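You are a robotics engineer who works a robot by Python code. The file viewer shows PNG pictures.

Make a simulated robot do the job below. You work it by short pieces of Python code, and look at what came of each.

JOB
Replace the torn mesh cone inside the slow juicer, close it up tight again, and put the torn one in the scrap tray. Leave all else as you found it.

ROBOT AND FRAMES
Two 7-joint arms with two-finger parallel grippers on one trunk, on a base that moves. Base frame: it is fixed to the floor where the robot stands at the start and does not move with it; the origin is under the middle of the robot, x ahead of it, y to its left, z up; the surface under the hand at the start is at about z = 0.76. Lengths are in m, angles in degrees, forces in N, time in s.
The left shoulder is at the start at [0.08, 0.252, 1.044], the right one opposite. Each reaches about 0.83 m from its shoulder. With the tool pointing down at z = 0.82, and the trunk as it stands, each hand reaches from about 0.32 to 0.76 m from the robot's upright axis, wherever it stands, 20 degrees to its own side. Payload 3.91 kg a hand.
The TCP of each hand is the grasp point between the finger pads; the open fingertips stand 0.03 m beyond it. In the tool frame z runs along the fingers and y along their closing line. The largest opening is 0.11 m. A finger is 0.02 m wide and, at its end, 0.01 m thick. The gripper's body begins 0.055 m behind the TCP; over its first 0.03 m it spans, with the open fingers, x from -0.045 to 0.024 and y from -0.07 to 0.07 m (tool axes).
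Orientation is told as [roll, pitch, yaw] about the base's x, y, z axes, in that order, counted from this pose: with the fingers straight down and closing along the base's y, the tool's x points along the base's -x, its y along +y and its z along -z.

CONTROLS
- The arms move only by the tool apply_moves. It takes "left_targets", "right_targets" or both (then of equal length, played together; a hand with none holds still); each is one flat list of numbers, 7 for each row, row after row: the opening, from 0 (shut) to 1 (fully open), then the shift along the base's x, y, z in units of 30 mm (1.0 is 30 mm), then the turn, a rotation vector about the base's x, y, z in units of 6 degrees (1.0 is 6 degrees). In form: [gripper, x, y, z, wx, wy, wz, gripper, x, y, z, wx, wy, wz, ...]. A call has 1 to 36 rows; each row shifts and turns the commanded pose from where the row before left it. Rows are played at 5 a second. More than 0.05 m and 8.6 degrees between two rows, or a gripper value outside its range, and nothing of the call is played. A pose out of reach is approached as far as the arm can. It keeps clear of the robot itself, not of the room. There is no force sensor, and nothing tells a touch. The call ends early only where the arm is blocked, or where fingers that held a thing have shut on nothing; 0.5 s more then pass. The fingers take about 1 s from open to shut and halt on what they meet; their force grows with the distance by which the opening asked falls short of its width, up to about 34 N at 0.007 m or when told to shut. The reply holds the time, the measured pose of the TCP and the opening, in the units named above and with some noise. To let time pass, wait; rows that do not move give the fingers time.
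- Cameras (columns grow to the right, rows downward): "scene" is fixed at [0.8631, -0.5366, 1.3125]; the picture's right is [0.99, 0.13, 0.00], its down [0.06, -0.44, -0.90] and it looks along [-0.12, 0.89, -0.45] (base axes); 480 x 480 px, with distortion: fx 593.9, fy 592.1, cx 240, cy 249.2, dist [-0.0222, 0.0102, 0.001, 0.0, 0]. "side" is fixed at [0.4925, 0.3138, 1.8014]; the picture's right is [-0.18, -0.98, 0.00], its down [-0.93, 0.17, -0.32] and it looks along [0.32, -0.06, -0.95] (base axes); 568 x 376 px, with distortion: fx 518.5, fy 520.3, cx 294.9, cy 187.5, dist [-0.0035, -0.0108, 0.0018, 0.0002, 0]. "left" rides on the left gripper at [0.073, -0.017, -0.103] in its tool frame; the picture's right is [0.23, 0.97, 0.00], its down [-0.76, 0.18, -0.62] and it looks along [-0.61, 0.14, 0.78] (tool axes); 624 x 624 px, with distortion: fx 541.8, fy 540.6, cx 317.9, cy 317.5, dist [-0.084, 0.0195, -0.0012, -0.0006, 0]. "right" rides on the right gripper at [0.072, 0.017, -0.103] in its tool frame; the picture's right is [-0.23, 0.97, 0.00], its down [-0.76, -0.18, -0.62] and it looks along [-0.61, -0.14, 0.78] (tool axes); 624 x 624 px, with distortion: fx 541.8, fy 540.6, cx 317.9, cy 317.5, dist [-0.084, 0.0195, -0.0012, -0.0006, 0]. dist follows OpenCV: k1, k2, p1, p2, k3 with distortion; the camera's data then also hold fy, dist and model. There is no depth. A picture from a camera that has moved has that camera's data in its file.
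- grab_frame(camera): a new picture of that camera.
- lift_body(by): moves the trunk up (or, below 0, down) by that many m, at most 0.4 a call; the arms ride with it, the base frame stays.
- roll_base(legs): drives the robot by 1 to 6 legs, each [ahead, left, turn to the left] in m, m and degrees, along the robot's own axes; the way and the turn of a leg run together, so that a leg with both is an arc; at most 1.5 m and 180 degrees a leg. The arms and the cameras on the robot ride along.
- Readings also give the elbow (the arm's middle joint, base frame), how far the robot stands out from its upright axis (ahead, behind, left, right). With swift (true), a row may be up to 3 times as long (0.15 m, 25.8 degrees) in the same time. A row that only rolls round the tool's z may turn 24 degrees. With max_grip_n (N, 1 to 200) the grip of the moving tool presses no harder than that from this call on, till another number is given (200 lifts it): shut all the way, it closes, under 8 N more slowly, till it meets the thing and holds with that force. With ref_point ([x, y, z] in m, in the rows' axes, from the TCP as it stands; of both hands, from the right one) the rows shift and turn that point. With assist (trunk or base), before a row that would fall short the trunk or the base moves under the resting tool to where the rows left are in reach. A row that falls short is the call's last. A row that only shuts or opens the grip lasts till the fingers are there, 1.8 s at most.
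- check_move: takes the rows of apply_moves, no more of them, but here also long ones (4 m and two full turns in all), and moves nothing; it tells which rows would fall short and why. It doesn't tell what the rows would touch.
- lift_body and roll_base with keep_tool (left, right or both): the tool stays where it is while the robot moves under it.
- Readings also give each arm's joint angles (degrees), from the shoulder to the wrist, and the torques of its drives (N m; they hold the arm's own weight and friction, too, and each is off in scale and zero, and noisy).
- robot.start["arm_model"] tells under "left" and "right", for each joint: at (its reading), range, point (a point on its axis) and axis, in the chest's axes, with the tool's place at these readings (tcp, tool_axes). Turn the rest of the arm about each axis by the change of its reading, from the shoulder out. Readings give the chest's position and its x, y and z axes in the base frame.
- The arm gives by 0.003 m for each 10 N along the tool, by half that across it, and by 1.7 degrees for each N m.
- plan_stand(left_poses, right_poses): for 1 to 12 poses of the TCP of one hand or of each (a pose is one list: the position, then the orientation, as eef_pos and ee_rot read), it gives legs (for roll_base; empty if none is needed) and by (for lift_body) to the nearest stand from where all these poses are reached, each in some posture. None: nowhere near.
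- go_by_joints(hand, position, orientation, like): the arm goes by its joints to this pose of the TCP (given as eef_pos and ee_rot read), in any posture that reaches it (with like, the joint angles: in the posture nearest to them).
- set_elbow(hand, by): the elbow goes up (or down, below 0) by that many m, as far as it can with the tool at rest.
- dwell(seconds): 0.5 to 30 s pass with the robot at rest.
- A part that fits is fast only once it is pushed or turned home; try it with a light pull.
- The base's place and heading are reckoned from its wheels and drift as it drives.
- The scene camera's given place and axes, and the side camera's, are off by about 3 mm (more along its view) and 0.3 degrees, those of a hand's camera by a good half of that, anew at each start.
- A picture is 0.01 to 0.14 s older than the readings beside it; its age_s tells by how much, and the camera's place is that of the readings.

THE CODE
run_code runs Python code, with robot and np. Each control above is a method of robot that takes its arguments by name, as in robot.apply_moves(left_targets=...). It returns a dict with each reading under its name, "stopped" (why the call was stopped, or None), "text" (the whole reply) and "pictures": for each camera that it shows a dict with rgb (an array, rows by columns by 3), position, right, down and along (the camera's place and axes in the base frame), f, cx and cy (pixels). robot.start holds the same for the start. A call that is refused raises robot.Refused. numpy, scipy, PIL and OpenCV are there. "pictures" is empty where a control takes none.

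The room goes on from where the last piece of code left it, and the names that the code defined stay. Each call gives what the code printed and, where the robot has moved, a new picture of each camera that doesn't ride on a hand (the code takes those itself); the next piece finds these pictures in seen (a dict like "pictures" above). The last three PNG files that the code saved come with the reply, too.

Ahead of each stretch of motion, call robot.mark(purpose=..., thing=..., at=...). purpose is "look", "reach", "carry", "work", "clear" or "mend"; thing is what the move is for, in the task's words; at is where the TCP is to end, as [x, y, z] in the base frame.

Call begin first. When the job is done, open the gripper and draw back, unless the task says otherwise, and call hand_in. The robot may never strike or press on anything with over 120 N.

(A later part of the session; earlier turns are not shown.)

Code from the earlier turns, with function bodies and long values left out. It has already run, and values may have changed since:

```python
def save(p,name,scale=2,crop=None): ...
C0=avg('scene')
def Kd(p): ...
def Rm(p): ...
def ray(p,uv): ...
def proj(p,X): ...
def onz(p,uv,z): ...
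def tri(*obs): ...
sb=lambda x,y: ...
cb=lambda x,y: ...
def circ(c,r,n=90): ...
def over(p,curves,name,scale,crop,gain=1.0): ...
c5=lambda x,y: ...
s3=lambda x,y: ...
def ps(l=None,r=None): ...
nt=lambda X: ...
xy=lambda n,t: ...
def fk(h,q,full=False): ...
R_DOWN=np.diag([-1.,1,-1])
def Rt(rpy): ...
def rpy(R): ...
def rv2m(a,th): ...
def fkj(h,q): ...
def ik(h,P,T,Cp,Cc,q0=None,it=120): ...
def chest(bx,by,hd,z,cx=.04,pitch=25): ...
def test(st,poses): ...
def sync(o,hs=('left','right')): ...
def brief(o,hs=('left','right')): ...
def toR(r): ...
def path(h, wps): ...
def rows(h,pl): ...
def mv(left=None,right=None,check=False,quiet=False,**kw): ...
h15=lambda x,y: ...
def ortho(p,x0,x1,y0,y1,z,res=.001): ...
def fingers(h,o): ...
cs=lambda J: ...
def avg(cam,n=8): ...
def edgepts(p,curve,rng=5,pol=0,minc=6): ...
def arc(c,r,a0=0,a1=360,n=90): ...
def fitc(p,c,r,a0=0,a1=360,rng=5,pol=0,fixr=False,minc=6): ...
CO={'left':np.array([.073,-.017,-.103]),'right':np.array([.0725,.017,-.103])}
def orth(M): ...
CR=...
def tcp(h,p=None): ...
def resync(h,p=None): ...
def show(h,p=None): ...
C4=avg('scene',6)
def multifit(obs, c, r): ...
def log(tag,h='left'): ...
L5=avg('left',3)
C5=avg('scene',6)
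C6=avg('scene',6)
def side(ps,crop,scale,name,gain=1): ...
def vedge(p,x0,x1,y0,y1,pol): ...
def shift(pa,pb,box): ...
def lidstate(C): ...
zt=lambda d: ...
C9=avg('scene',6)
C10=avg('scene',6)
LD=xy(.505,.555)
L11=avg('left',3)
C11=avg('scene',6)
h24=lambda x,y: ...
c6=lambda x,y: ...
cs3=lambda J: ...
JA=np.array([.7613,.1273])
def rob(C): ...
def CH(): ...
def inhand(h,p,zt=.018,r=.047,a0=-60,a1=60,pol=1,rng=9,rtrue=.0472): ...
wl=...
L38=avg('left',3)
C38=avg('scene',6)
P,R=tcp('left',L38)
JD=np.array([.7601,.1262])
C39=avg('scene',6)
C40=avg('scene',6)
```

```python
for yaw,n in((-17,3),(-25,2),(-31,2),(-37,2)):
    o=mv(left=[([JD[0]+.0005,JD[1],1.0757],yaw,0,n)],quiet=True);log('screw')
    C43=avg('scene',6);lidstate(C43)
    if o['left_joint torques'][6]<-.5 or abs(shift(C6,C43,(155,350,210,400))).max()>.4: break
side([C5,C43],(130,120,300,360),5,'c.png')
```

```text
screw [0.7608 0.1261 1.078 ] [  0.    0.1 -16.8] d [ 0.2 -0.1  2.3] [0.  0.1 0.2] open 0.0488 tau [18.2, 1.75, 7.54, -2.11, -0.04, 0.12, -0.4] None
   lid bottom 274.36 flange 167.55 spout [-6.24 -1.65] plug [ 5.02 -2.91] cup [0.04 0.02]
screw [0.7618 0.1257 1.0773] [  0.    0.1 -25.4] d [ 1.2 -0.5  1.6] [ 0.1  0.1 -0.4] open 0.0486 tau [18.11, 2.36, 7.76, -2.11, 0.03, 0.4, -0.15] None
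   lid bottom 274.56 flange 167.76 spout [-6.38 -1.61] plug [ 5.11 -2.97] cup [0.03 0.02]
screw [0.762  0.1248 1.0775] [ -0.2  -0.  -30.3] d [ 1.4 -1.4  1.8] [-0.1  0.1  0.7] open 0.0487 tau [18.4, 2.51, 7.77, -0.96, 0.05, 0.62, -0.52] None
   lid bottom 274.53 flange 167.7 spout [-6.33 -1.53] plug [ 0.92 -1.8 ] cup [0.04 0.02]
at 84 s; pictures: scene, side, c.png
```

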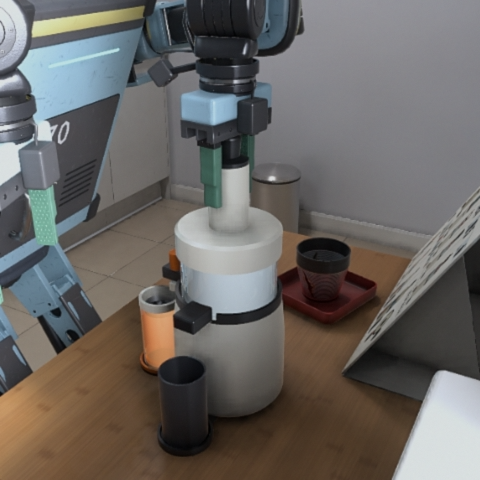

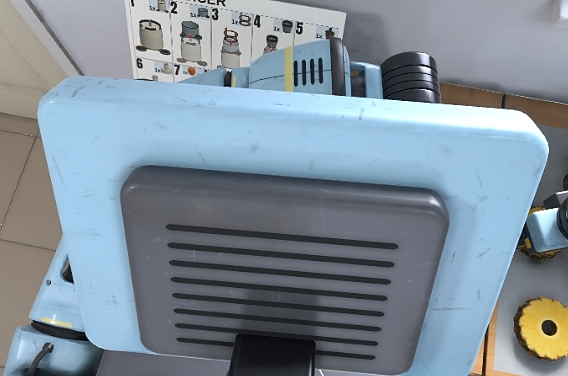

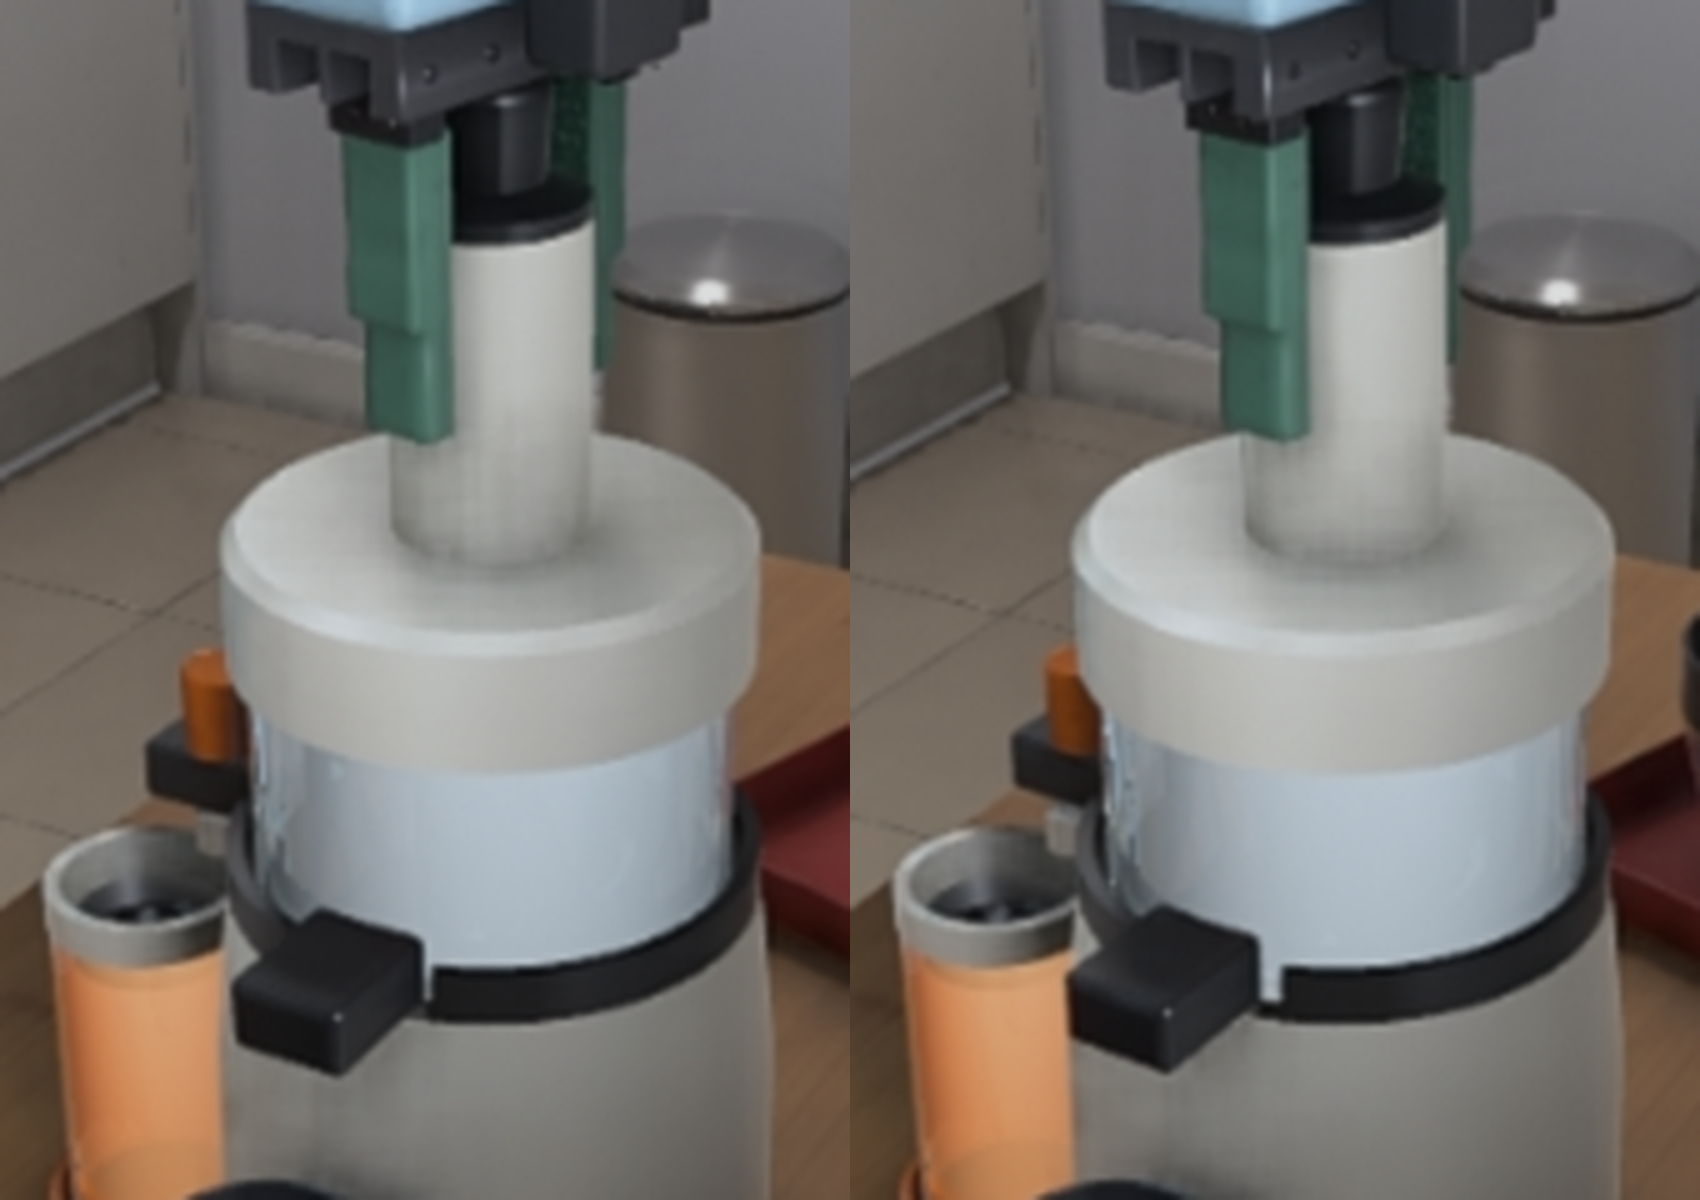

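```python
o=mv(left=[([JD[0]+.0008,JD[1]-.0003,1.0763],-35,0,2)],quiet=True);log('screw')
C44=avg('scene',6);lidstate(C44);L44=avg('left',4)
print(o['left_joint angles'])
```

```text
screw [0.7609 0.1256 1.0775] [ -0.1   0.1 -34.3] d [ 0.  -0.3  1.2] [-0.   0.1  0.7] open 0.0487 tau [18.64, 2.07, 8.03, -1.7, -0.09, 0.31, -0.58] None
   lid bottom 274.68 flange 168.01 spout [-6.43 -1.47] plug [ 5.09 -2.95] cup [0.06 0.05]
[123.1, -8.0, -86.9, 75.7, -80.1, 94.2, -114.8]
at 85 s; pictures: scene, side
```

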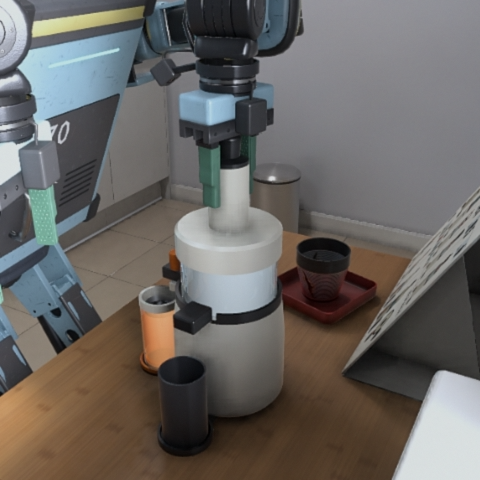

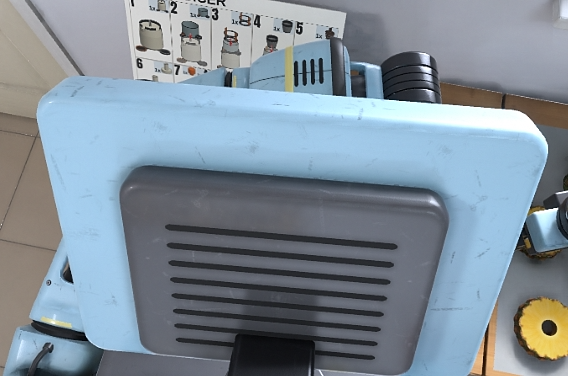

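```python
def toolcam(h,p):
    q=dict(p);q['position']=R_DOWN@CO[h];M=CR[h]@R_DOWN.T;q['right'],q['down'],q['along']=M;return q
def facets(p):
    q=toolcam('left',p);A=[];Rr=[]
    for a0,a1 in((62,150),(238,300)):
        E=edgepts(q,arc([.001,0,-.0705],.0675,a0,a1,300),7,-1)
        W=np.array([onz(q,e,-.0705)[:2] for e in E]);a=np.degrees(np.arctan2(W[:,1],W[:,0]-.001))%360;r=np.hypot(W[:,0]-.001,W[:,1])
        for k in range(3):
            d=r-np.polyval(np.polyfit(a,r,3),a);m=abs(d)<max(.0003,2*d.std());a,r=a[m],r[m]
        A+=[a];Rr+=[r-np.polyval(np.polyfit(a,r,3),a)]
    a=np.concatenate(A);r=np.concatenate(Rr)
    sp={N:np.mean(r*np.exp(1j*N*np.radians(a))) for N in(24,32,36,40,48,56,64,72)}
    return {N:(round(abs(v)*1e6),round(np.degrees(np.angle(v))/N,1)) for N,v in sp.items() if abs(v)>1.2e-5}
for nm in('L4','L5','L6','L9','L11','L37','L38','L39','L44'): print(nm,facets(globals()[nm]))
side([L5,L44],(90,0,560,300),1.9,'l.png',1)
```

```text
L4 {48: (25, np.float64(-3.7))}
L5 {48: (28, np.float64(3.3))}
L6 {48: (28, np.float64(3.3))}
L9 {48: (26, np.float64(3.2))}
L11 {48: (28, np.float64(3.1))}
L37 {48: (29, np.float64(3.3))}
L38 {48: (30, np.float64(3.3))}
L39 {48: (23, np.float64(3.6))}
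L44 {48: (19, np.float64(2.8))}
at 85 s; pictures: l.png
```

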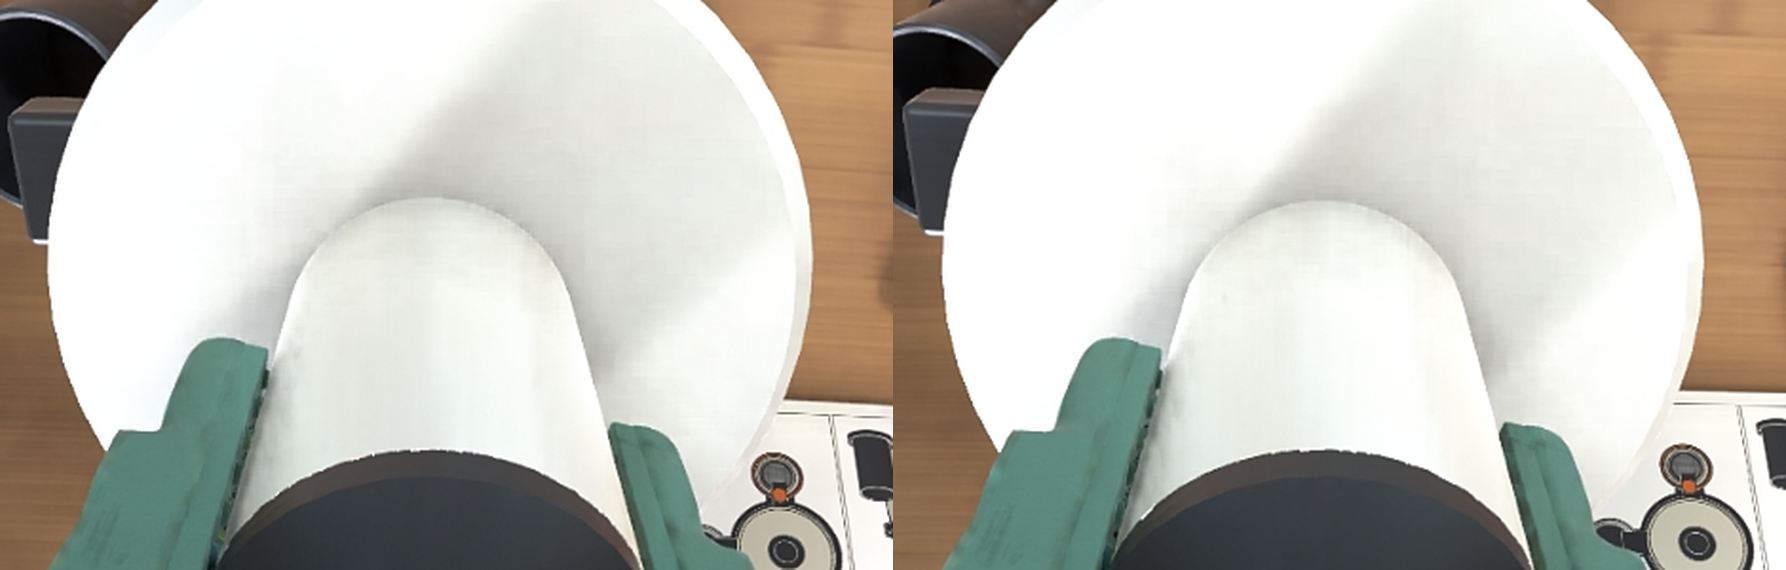

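```python
o=mv(left=[([JD[0]+.0008,JD[1]-.0003,1.0763],-39,0,2)],quiet=True);log('screw')
C45=avg('scene',6);lidstate(C45);L45=avg('left',4);print(facets(L45))
print(o['left_joint angles'])
```

```text
screw [0.7608 0.1251 1.0776] [ -0.1   0.  -38.3] d [-0.1 -0.8  1.3] [-0.1  0.1  0.7] open 0.0487 tau [19.8, 2.41, 9.05, -2.05, -0.18, 0.15, -0.6] None
   lid bottom 274.54 flange 167.8 spout [-6.44 -1.76] plug [ 5.12 -3.03] cup [0.02 0.03]
{32: (35, np.float64(-1.8)), 36: (45, np.float64(-2.6)), 40: (25, np.float64(-3.1)), 48: (25, np.float64(2.9)), 56: (15, np.float64(0.8))}
[122.9, -7.8, -86.6, 76.0, -80.3, 94.2, -118.6]
at 86 s; pictures: scene, side
```

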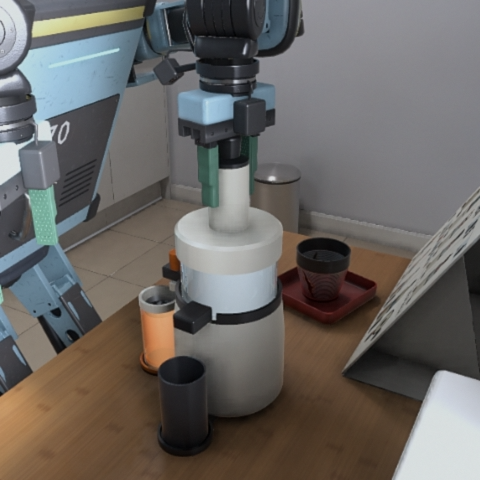

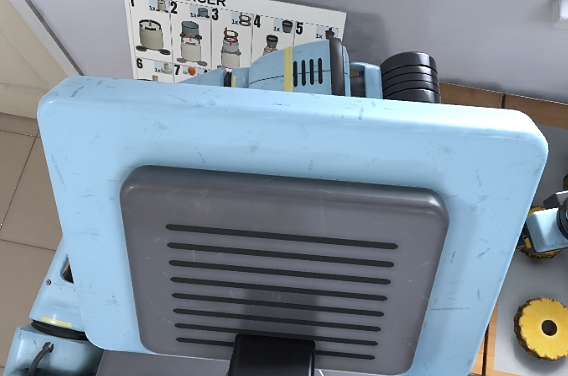

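```python
def facets(p,plot=None):
    q=toolcam('left',p);out=[];prof=[]
    for a0,a1 in((84,148),(238,262),(266,300)):
        E=edgepts(q,arc([.001,0,-.0705],.0675,a0,a1,300),7,-1)
        W=np.array([onz(q,e,-.0705)[:2] for e in E]);a=np.degrees(np.arctan2(W[:,1],W[:,0]-.001))%360;r=np.hypot(W[:,0]-.001,W[:,1]);am=a.mean()
        for k in range(3):
            d=r-np.polyval(np.polyfit(a-am,r,2),a-am);m=abs(d)<max(.0003,2*d.std());a,r=a[m],r[m]
        d=r-np.polyval(np.polyfit(a-am,r,2),a-am);v=np.mean(d*np.exp(1j*48*np.radians(a)))
        out.append((round(abs(v)*1e6),float(round((np.degrees(np.angle(v))/48)%7.5,1))))
    return out
L45=avg('left',10)
for nm in('L4','L5','L6','L9','L11','L37','L38','L39','L44','L45'): print(nm,facets(globals()[nm]))
R45=avg('right',4);save(R45,'r.png',1.5)
side([C4,C45],(130,120,300,470),4,'c.png')
```

```text
L4 [(30, 4.1), (23, 3.9), (31, 3.5)]
L5 [(27, 2.9), (25, 3.5), (30, 3.8)]
L6 [(20, 3.1), (24, 3.5), (38, 3.7)]
L9 [(29, 2.9), (22, 3.2), (28, 3.2)]
L11 [(28, 2.8), (21, 3.3), (27, 3.2)]
L37 [(29, 3.1), (27, 3.4), (40, 3.3)]
L38 [(30, 3.3), (24, 3.3), (29, 3.7)]
L39 [(22, 3.3), (27, 3.5), (27, 3.7)]
L44 [(26, 2.3), (33, 3.3), (39, 3.2)]
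L45 [(33, 2.7), (28, 3.6), (36, 3.6)]
at 86 s; pictures: r.png, c.png
```

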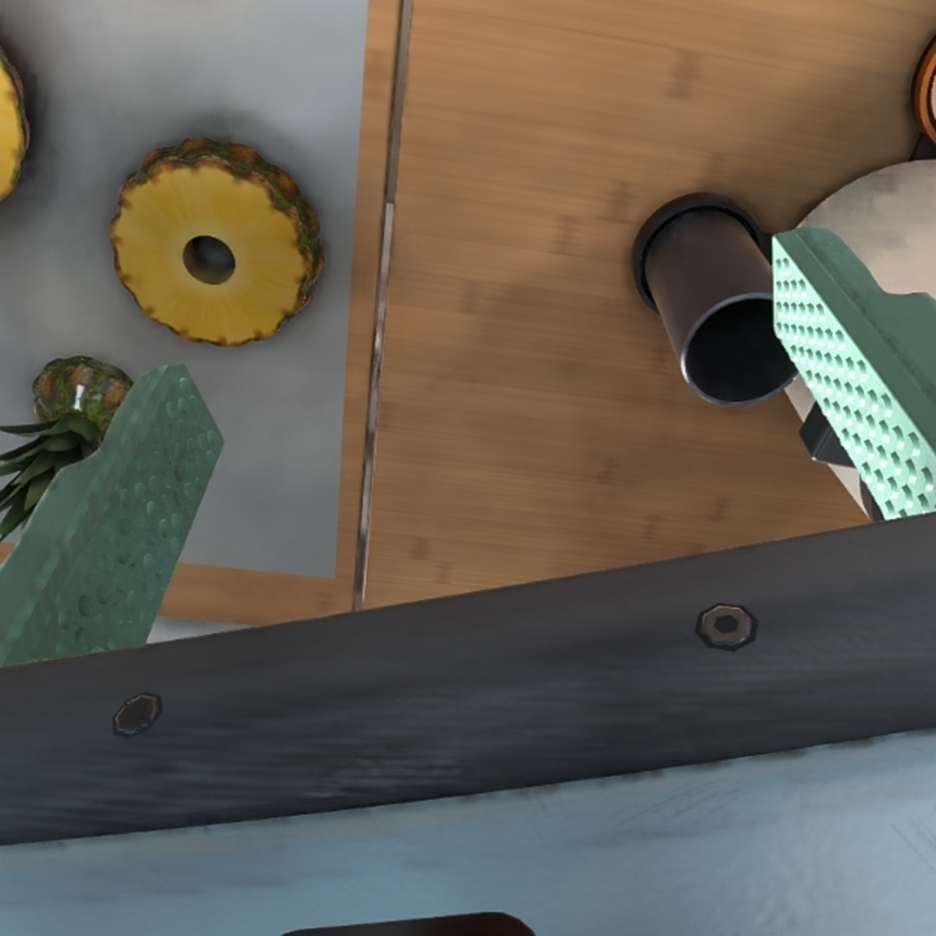

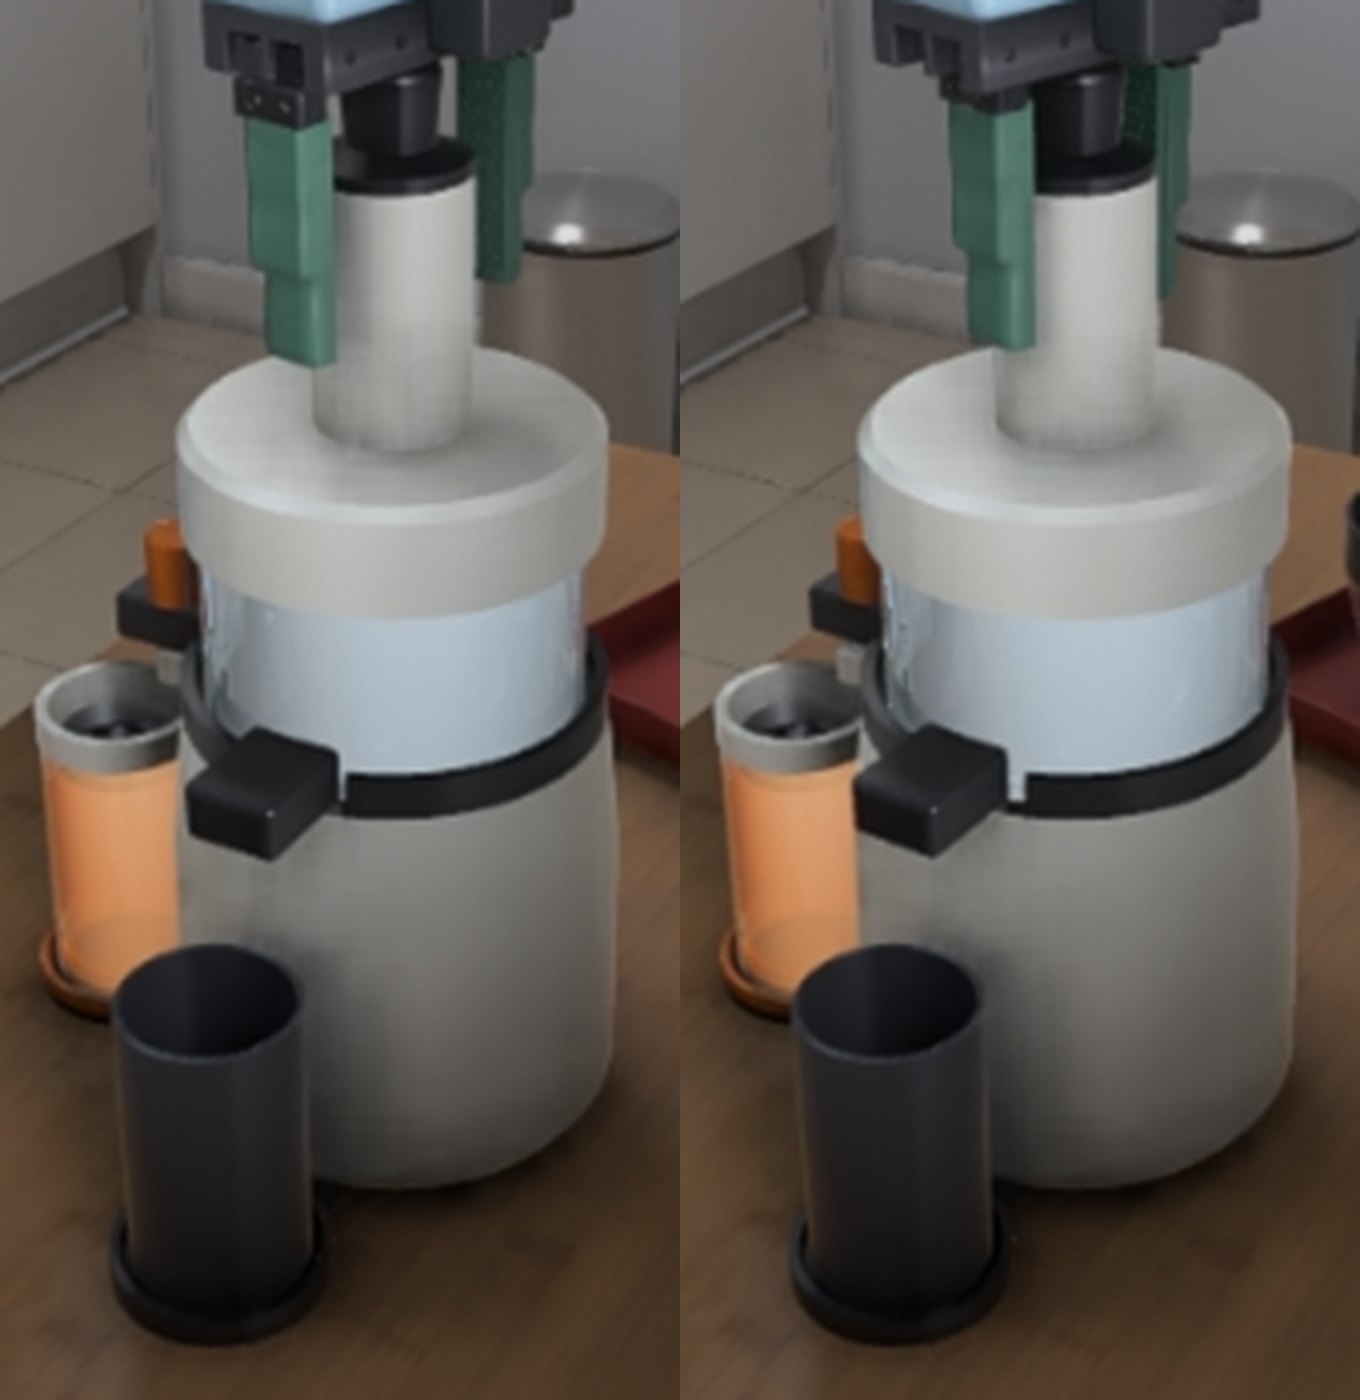

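```python
o=mv(left=[([JD[0]+.0008,JD[1]-.0003,1.076],-44,0,2)],quiet=True);log('screw')
C46=avg('scene',8);lidstate(C46);L46=avg('left',8);print(facets(L46))
print(o['left_joint angles'])
```

```text
screw [0.7606 0.1268 1.0775] [ -0.2  -0.  -41.7] d [-0.3  0.9  1.5] [-0.2  0.1  2.3] open 0.0493 tau [19.72, 3.03, 8.99, -0.68, -0.01, 0.54, -1.33] None
   lid bottom 274.62 flange 167.95 spout [-6.5  -1.52] plug [ 5.21 -2.99] cup [0.02 0.02]
[(31, 3.4), (27, 4.9), (37, 4.7)]
[122.8, -7.8, -86.5, 76.1, -80.6, 94.3, -122.0]
at 86 s; pictures: scene, side
```

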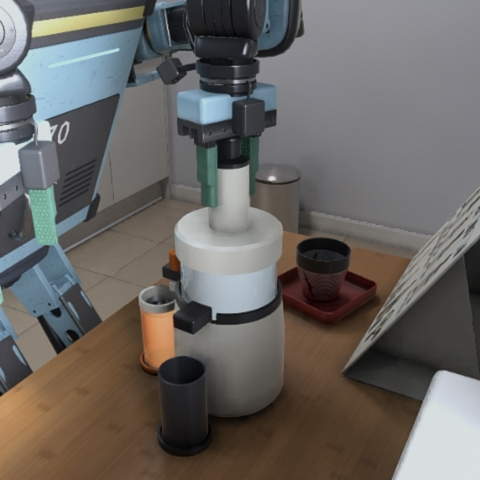

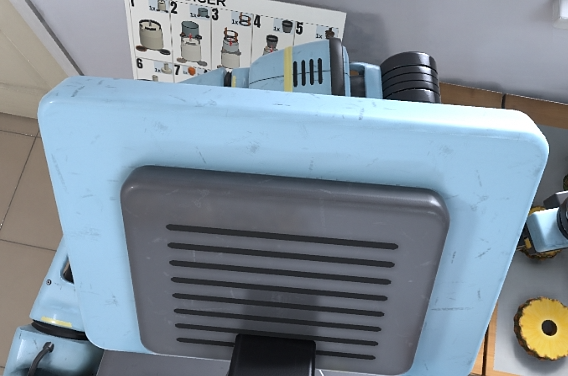

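```python
JE=np.array([JD[0]+.0008,JD[1]])
o=mv(left=[([*JE,1.0797],-41,0,2)],quiet=True);log('pull')
C47=avg('scene',8);lidstate(C47)
```

```text
pull [0.7614 0.1269 1.0794] [ -0.3  -0.3 -41.2] d [ 0.5  0.7 -0.3] [-0.4 -0.  -0.2] open 0.0489 tau [22.74, 3.18, 10.6, -2.28, -0.04, 0.15, -0.14] None
   lid bottom 273.34 flange 166.49 spout [-5.57 -2.89] plug [ 4.96 -3.59] cup [0.04 0.02]
at 87 s; pictures: scene, side
```

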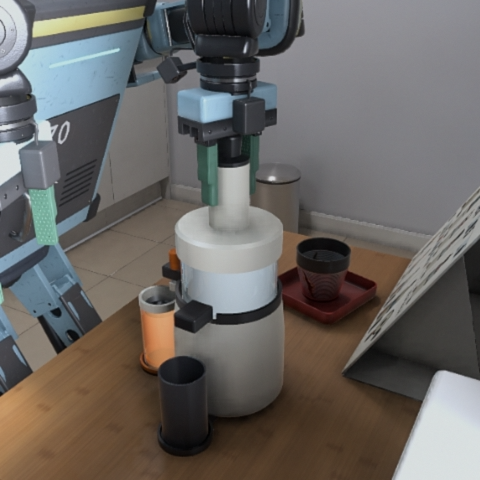

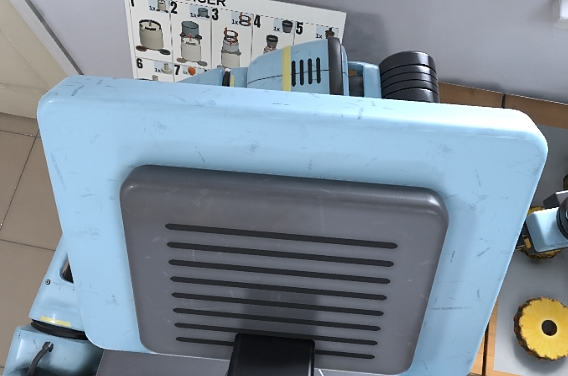

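```python
o=mv(left=[([*JE,1.0757],-39.3,0,2)],quiet=True);log('down')
C48=avg('scene',8);lidstate(C48)
robot.mark(purpose='clear',thing='slow juicer lid',at=[.70,.26,1.18])
o=mv(left=[([*JE,1.077],None,.75,1)],quiet=True)
o=mv(left=[([*JE,1.172],-39,.8,4),([.70,.26,1.18],-39,1,5)])
C49=avg('scene',8);lidstate(C49);lidstate(C0);L49=avg('left',4);R49=avg('right',3)
side([C0,C49],(100,110,480,480),2.4,'c.png',1.15);side([L49,R49],(0,0,624,440),1.4,'l.png')
```

```text
down [0.7613 0.1265 1.077 ] [ -0.1  -0.  -39.5] d [0.4 0.3 1.3] [-0.1  0.1 -0.2] open 0.0489 tau [19.72, 1.45, 8.44, -1.73, 0.27, -0.02, -0.08] None
   lid bottom 274.37 flange 167.8 spout [-3.73 -1.33] plug [ 3.6  -2.04] cup [0.03 0.03]
left err mm [1.  2.7 0.8] deg [-0.3 -0.1 -0.4]
t 90.8 stopped None chest [0.4099, 0.3526, 1.1851]
  left [0.701, 0.2627, 1.1808] [-0.2, -0.3, -39.4] open 0.1101 
    q [134.2, 11.8, -76.8, 106.6, -64.5, 99.6, -104.8] tau [16.64, 2.05, 7.32, -3.82, 0.05, 0.02, -0.09] el [0.7989, 0.5498, 1.3065]
   lid bottom 274.34 flange 167.98 spout [-3.77 -1.33] plug [ 3.63 -2.07] cup [0.05 0.03]
   lid bottom 274.41 flange 167.72 spout [-2.69 -0.52] plug [ 1.79 -1.3 ] cup [ 0.12 -0.02]
at 91 s; pictures: scene, side, c.png, l.png
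```

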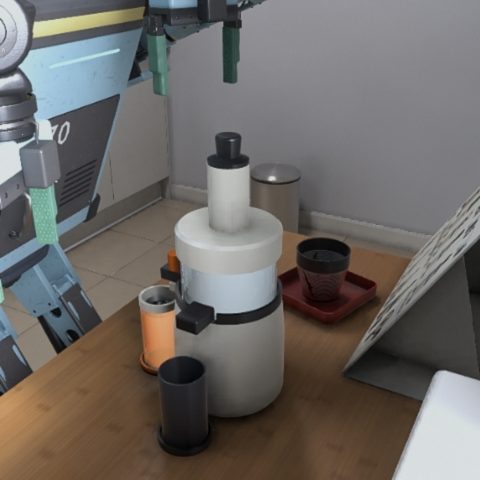

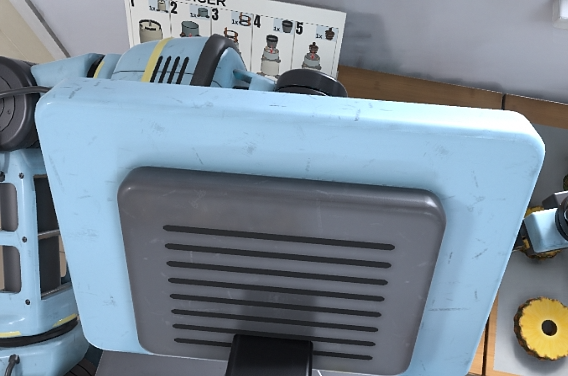

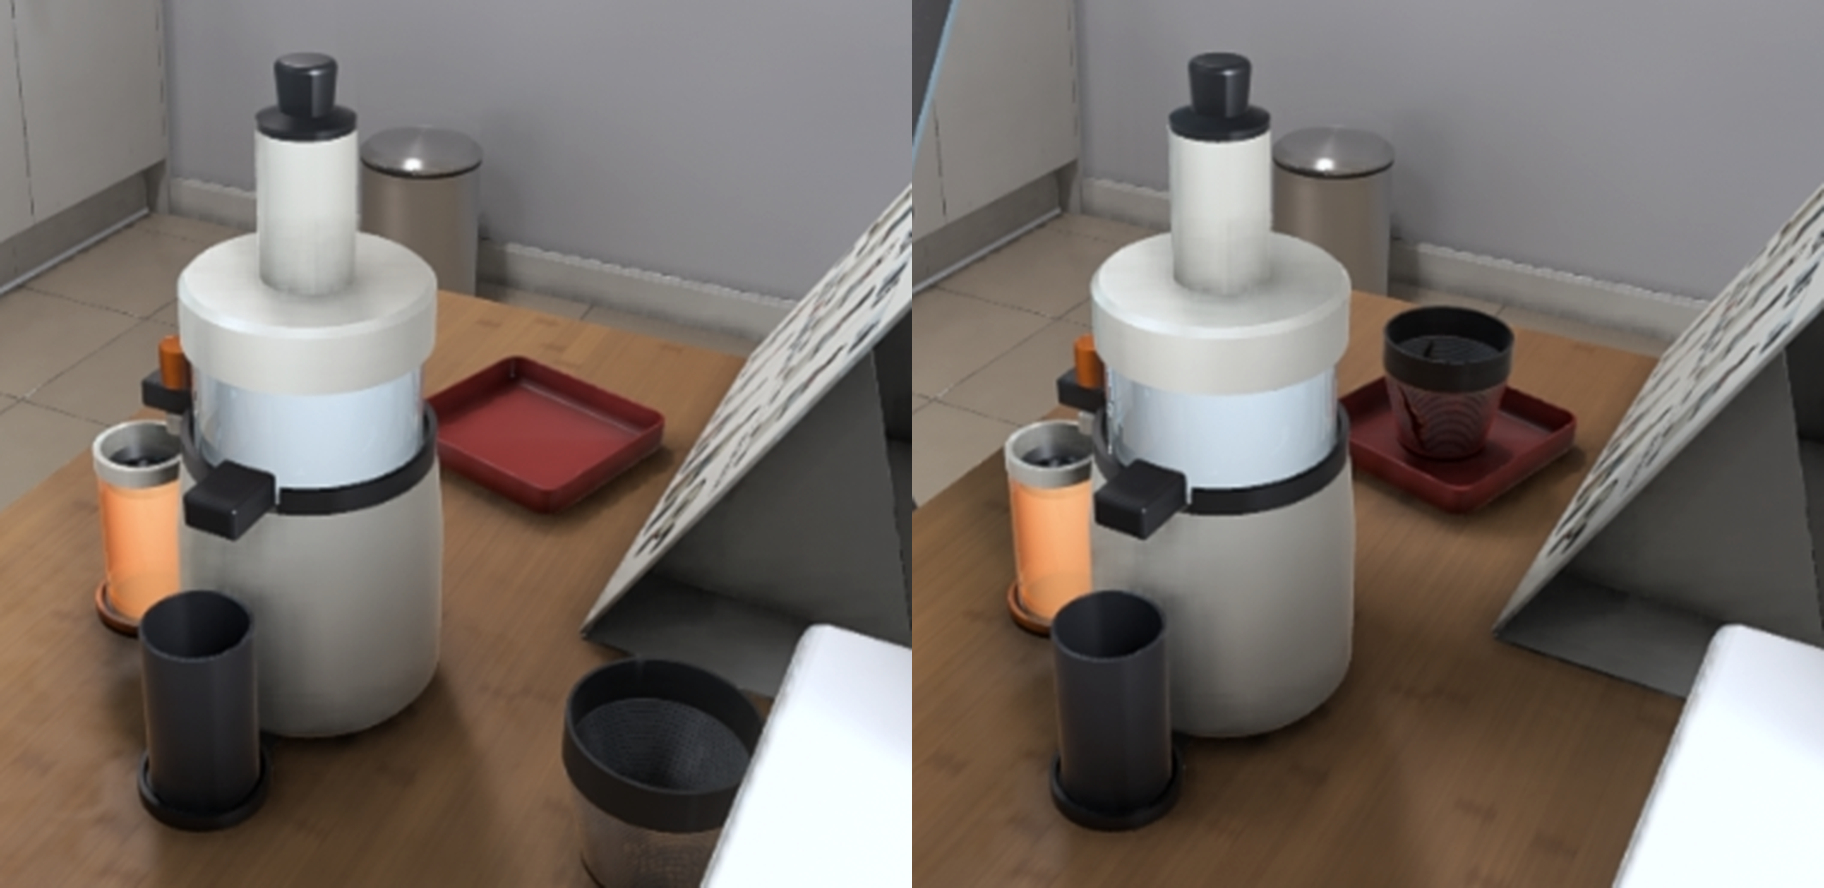

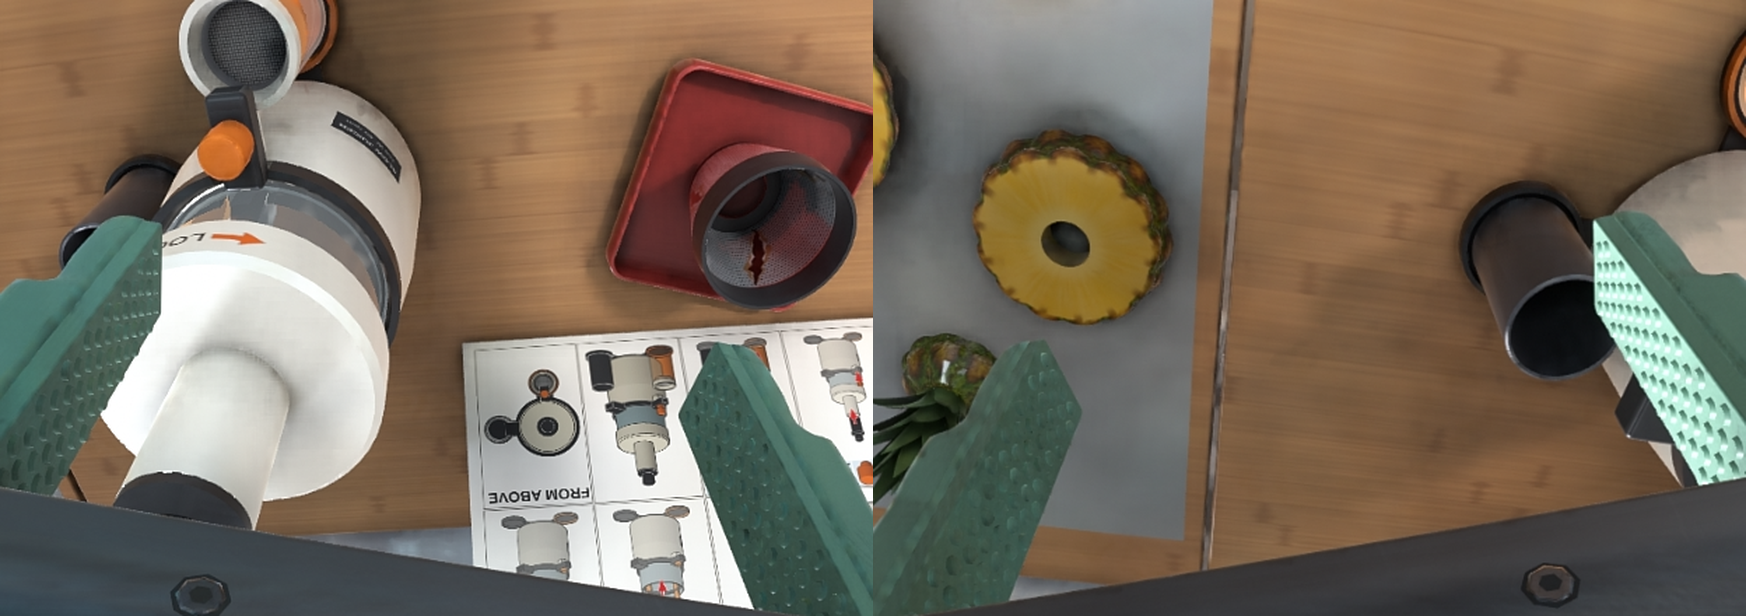

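Request:
hand_in()

```text
Handed in.
```

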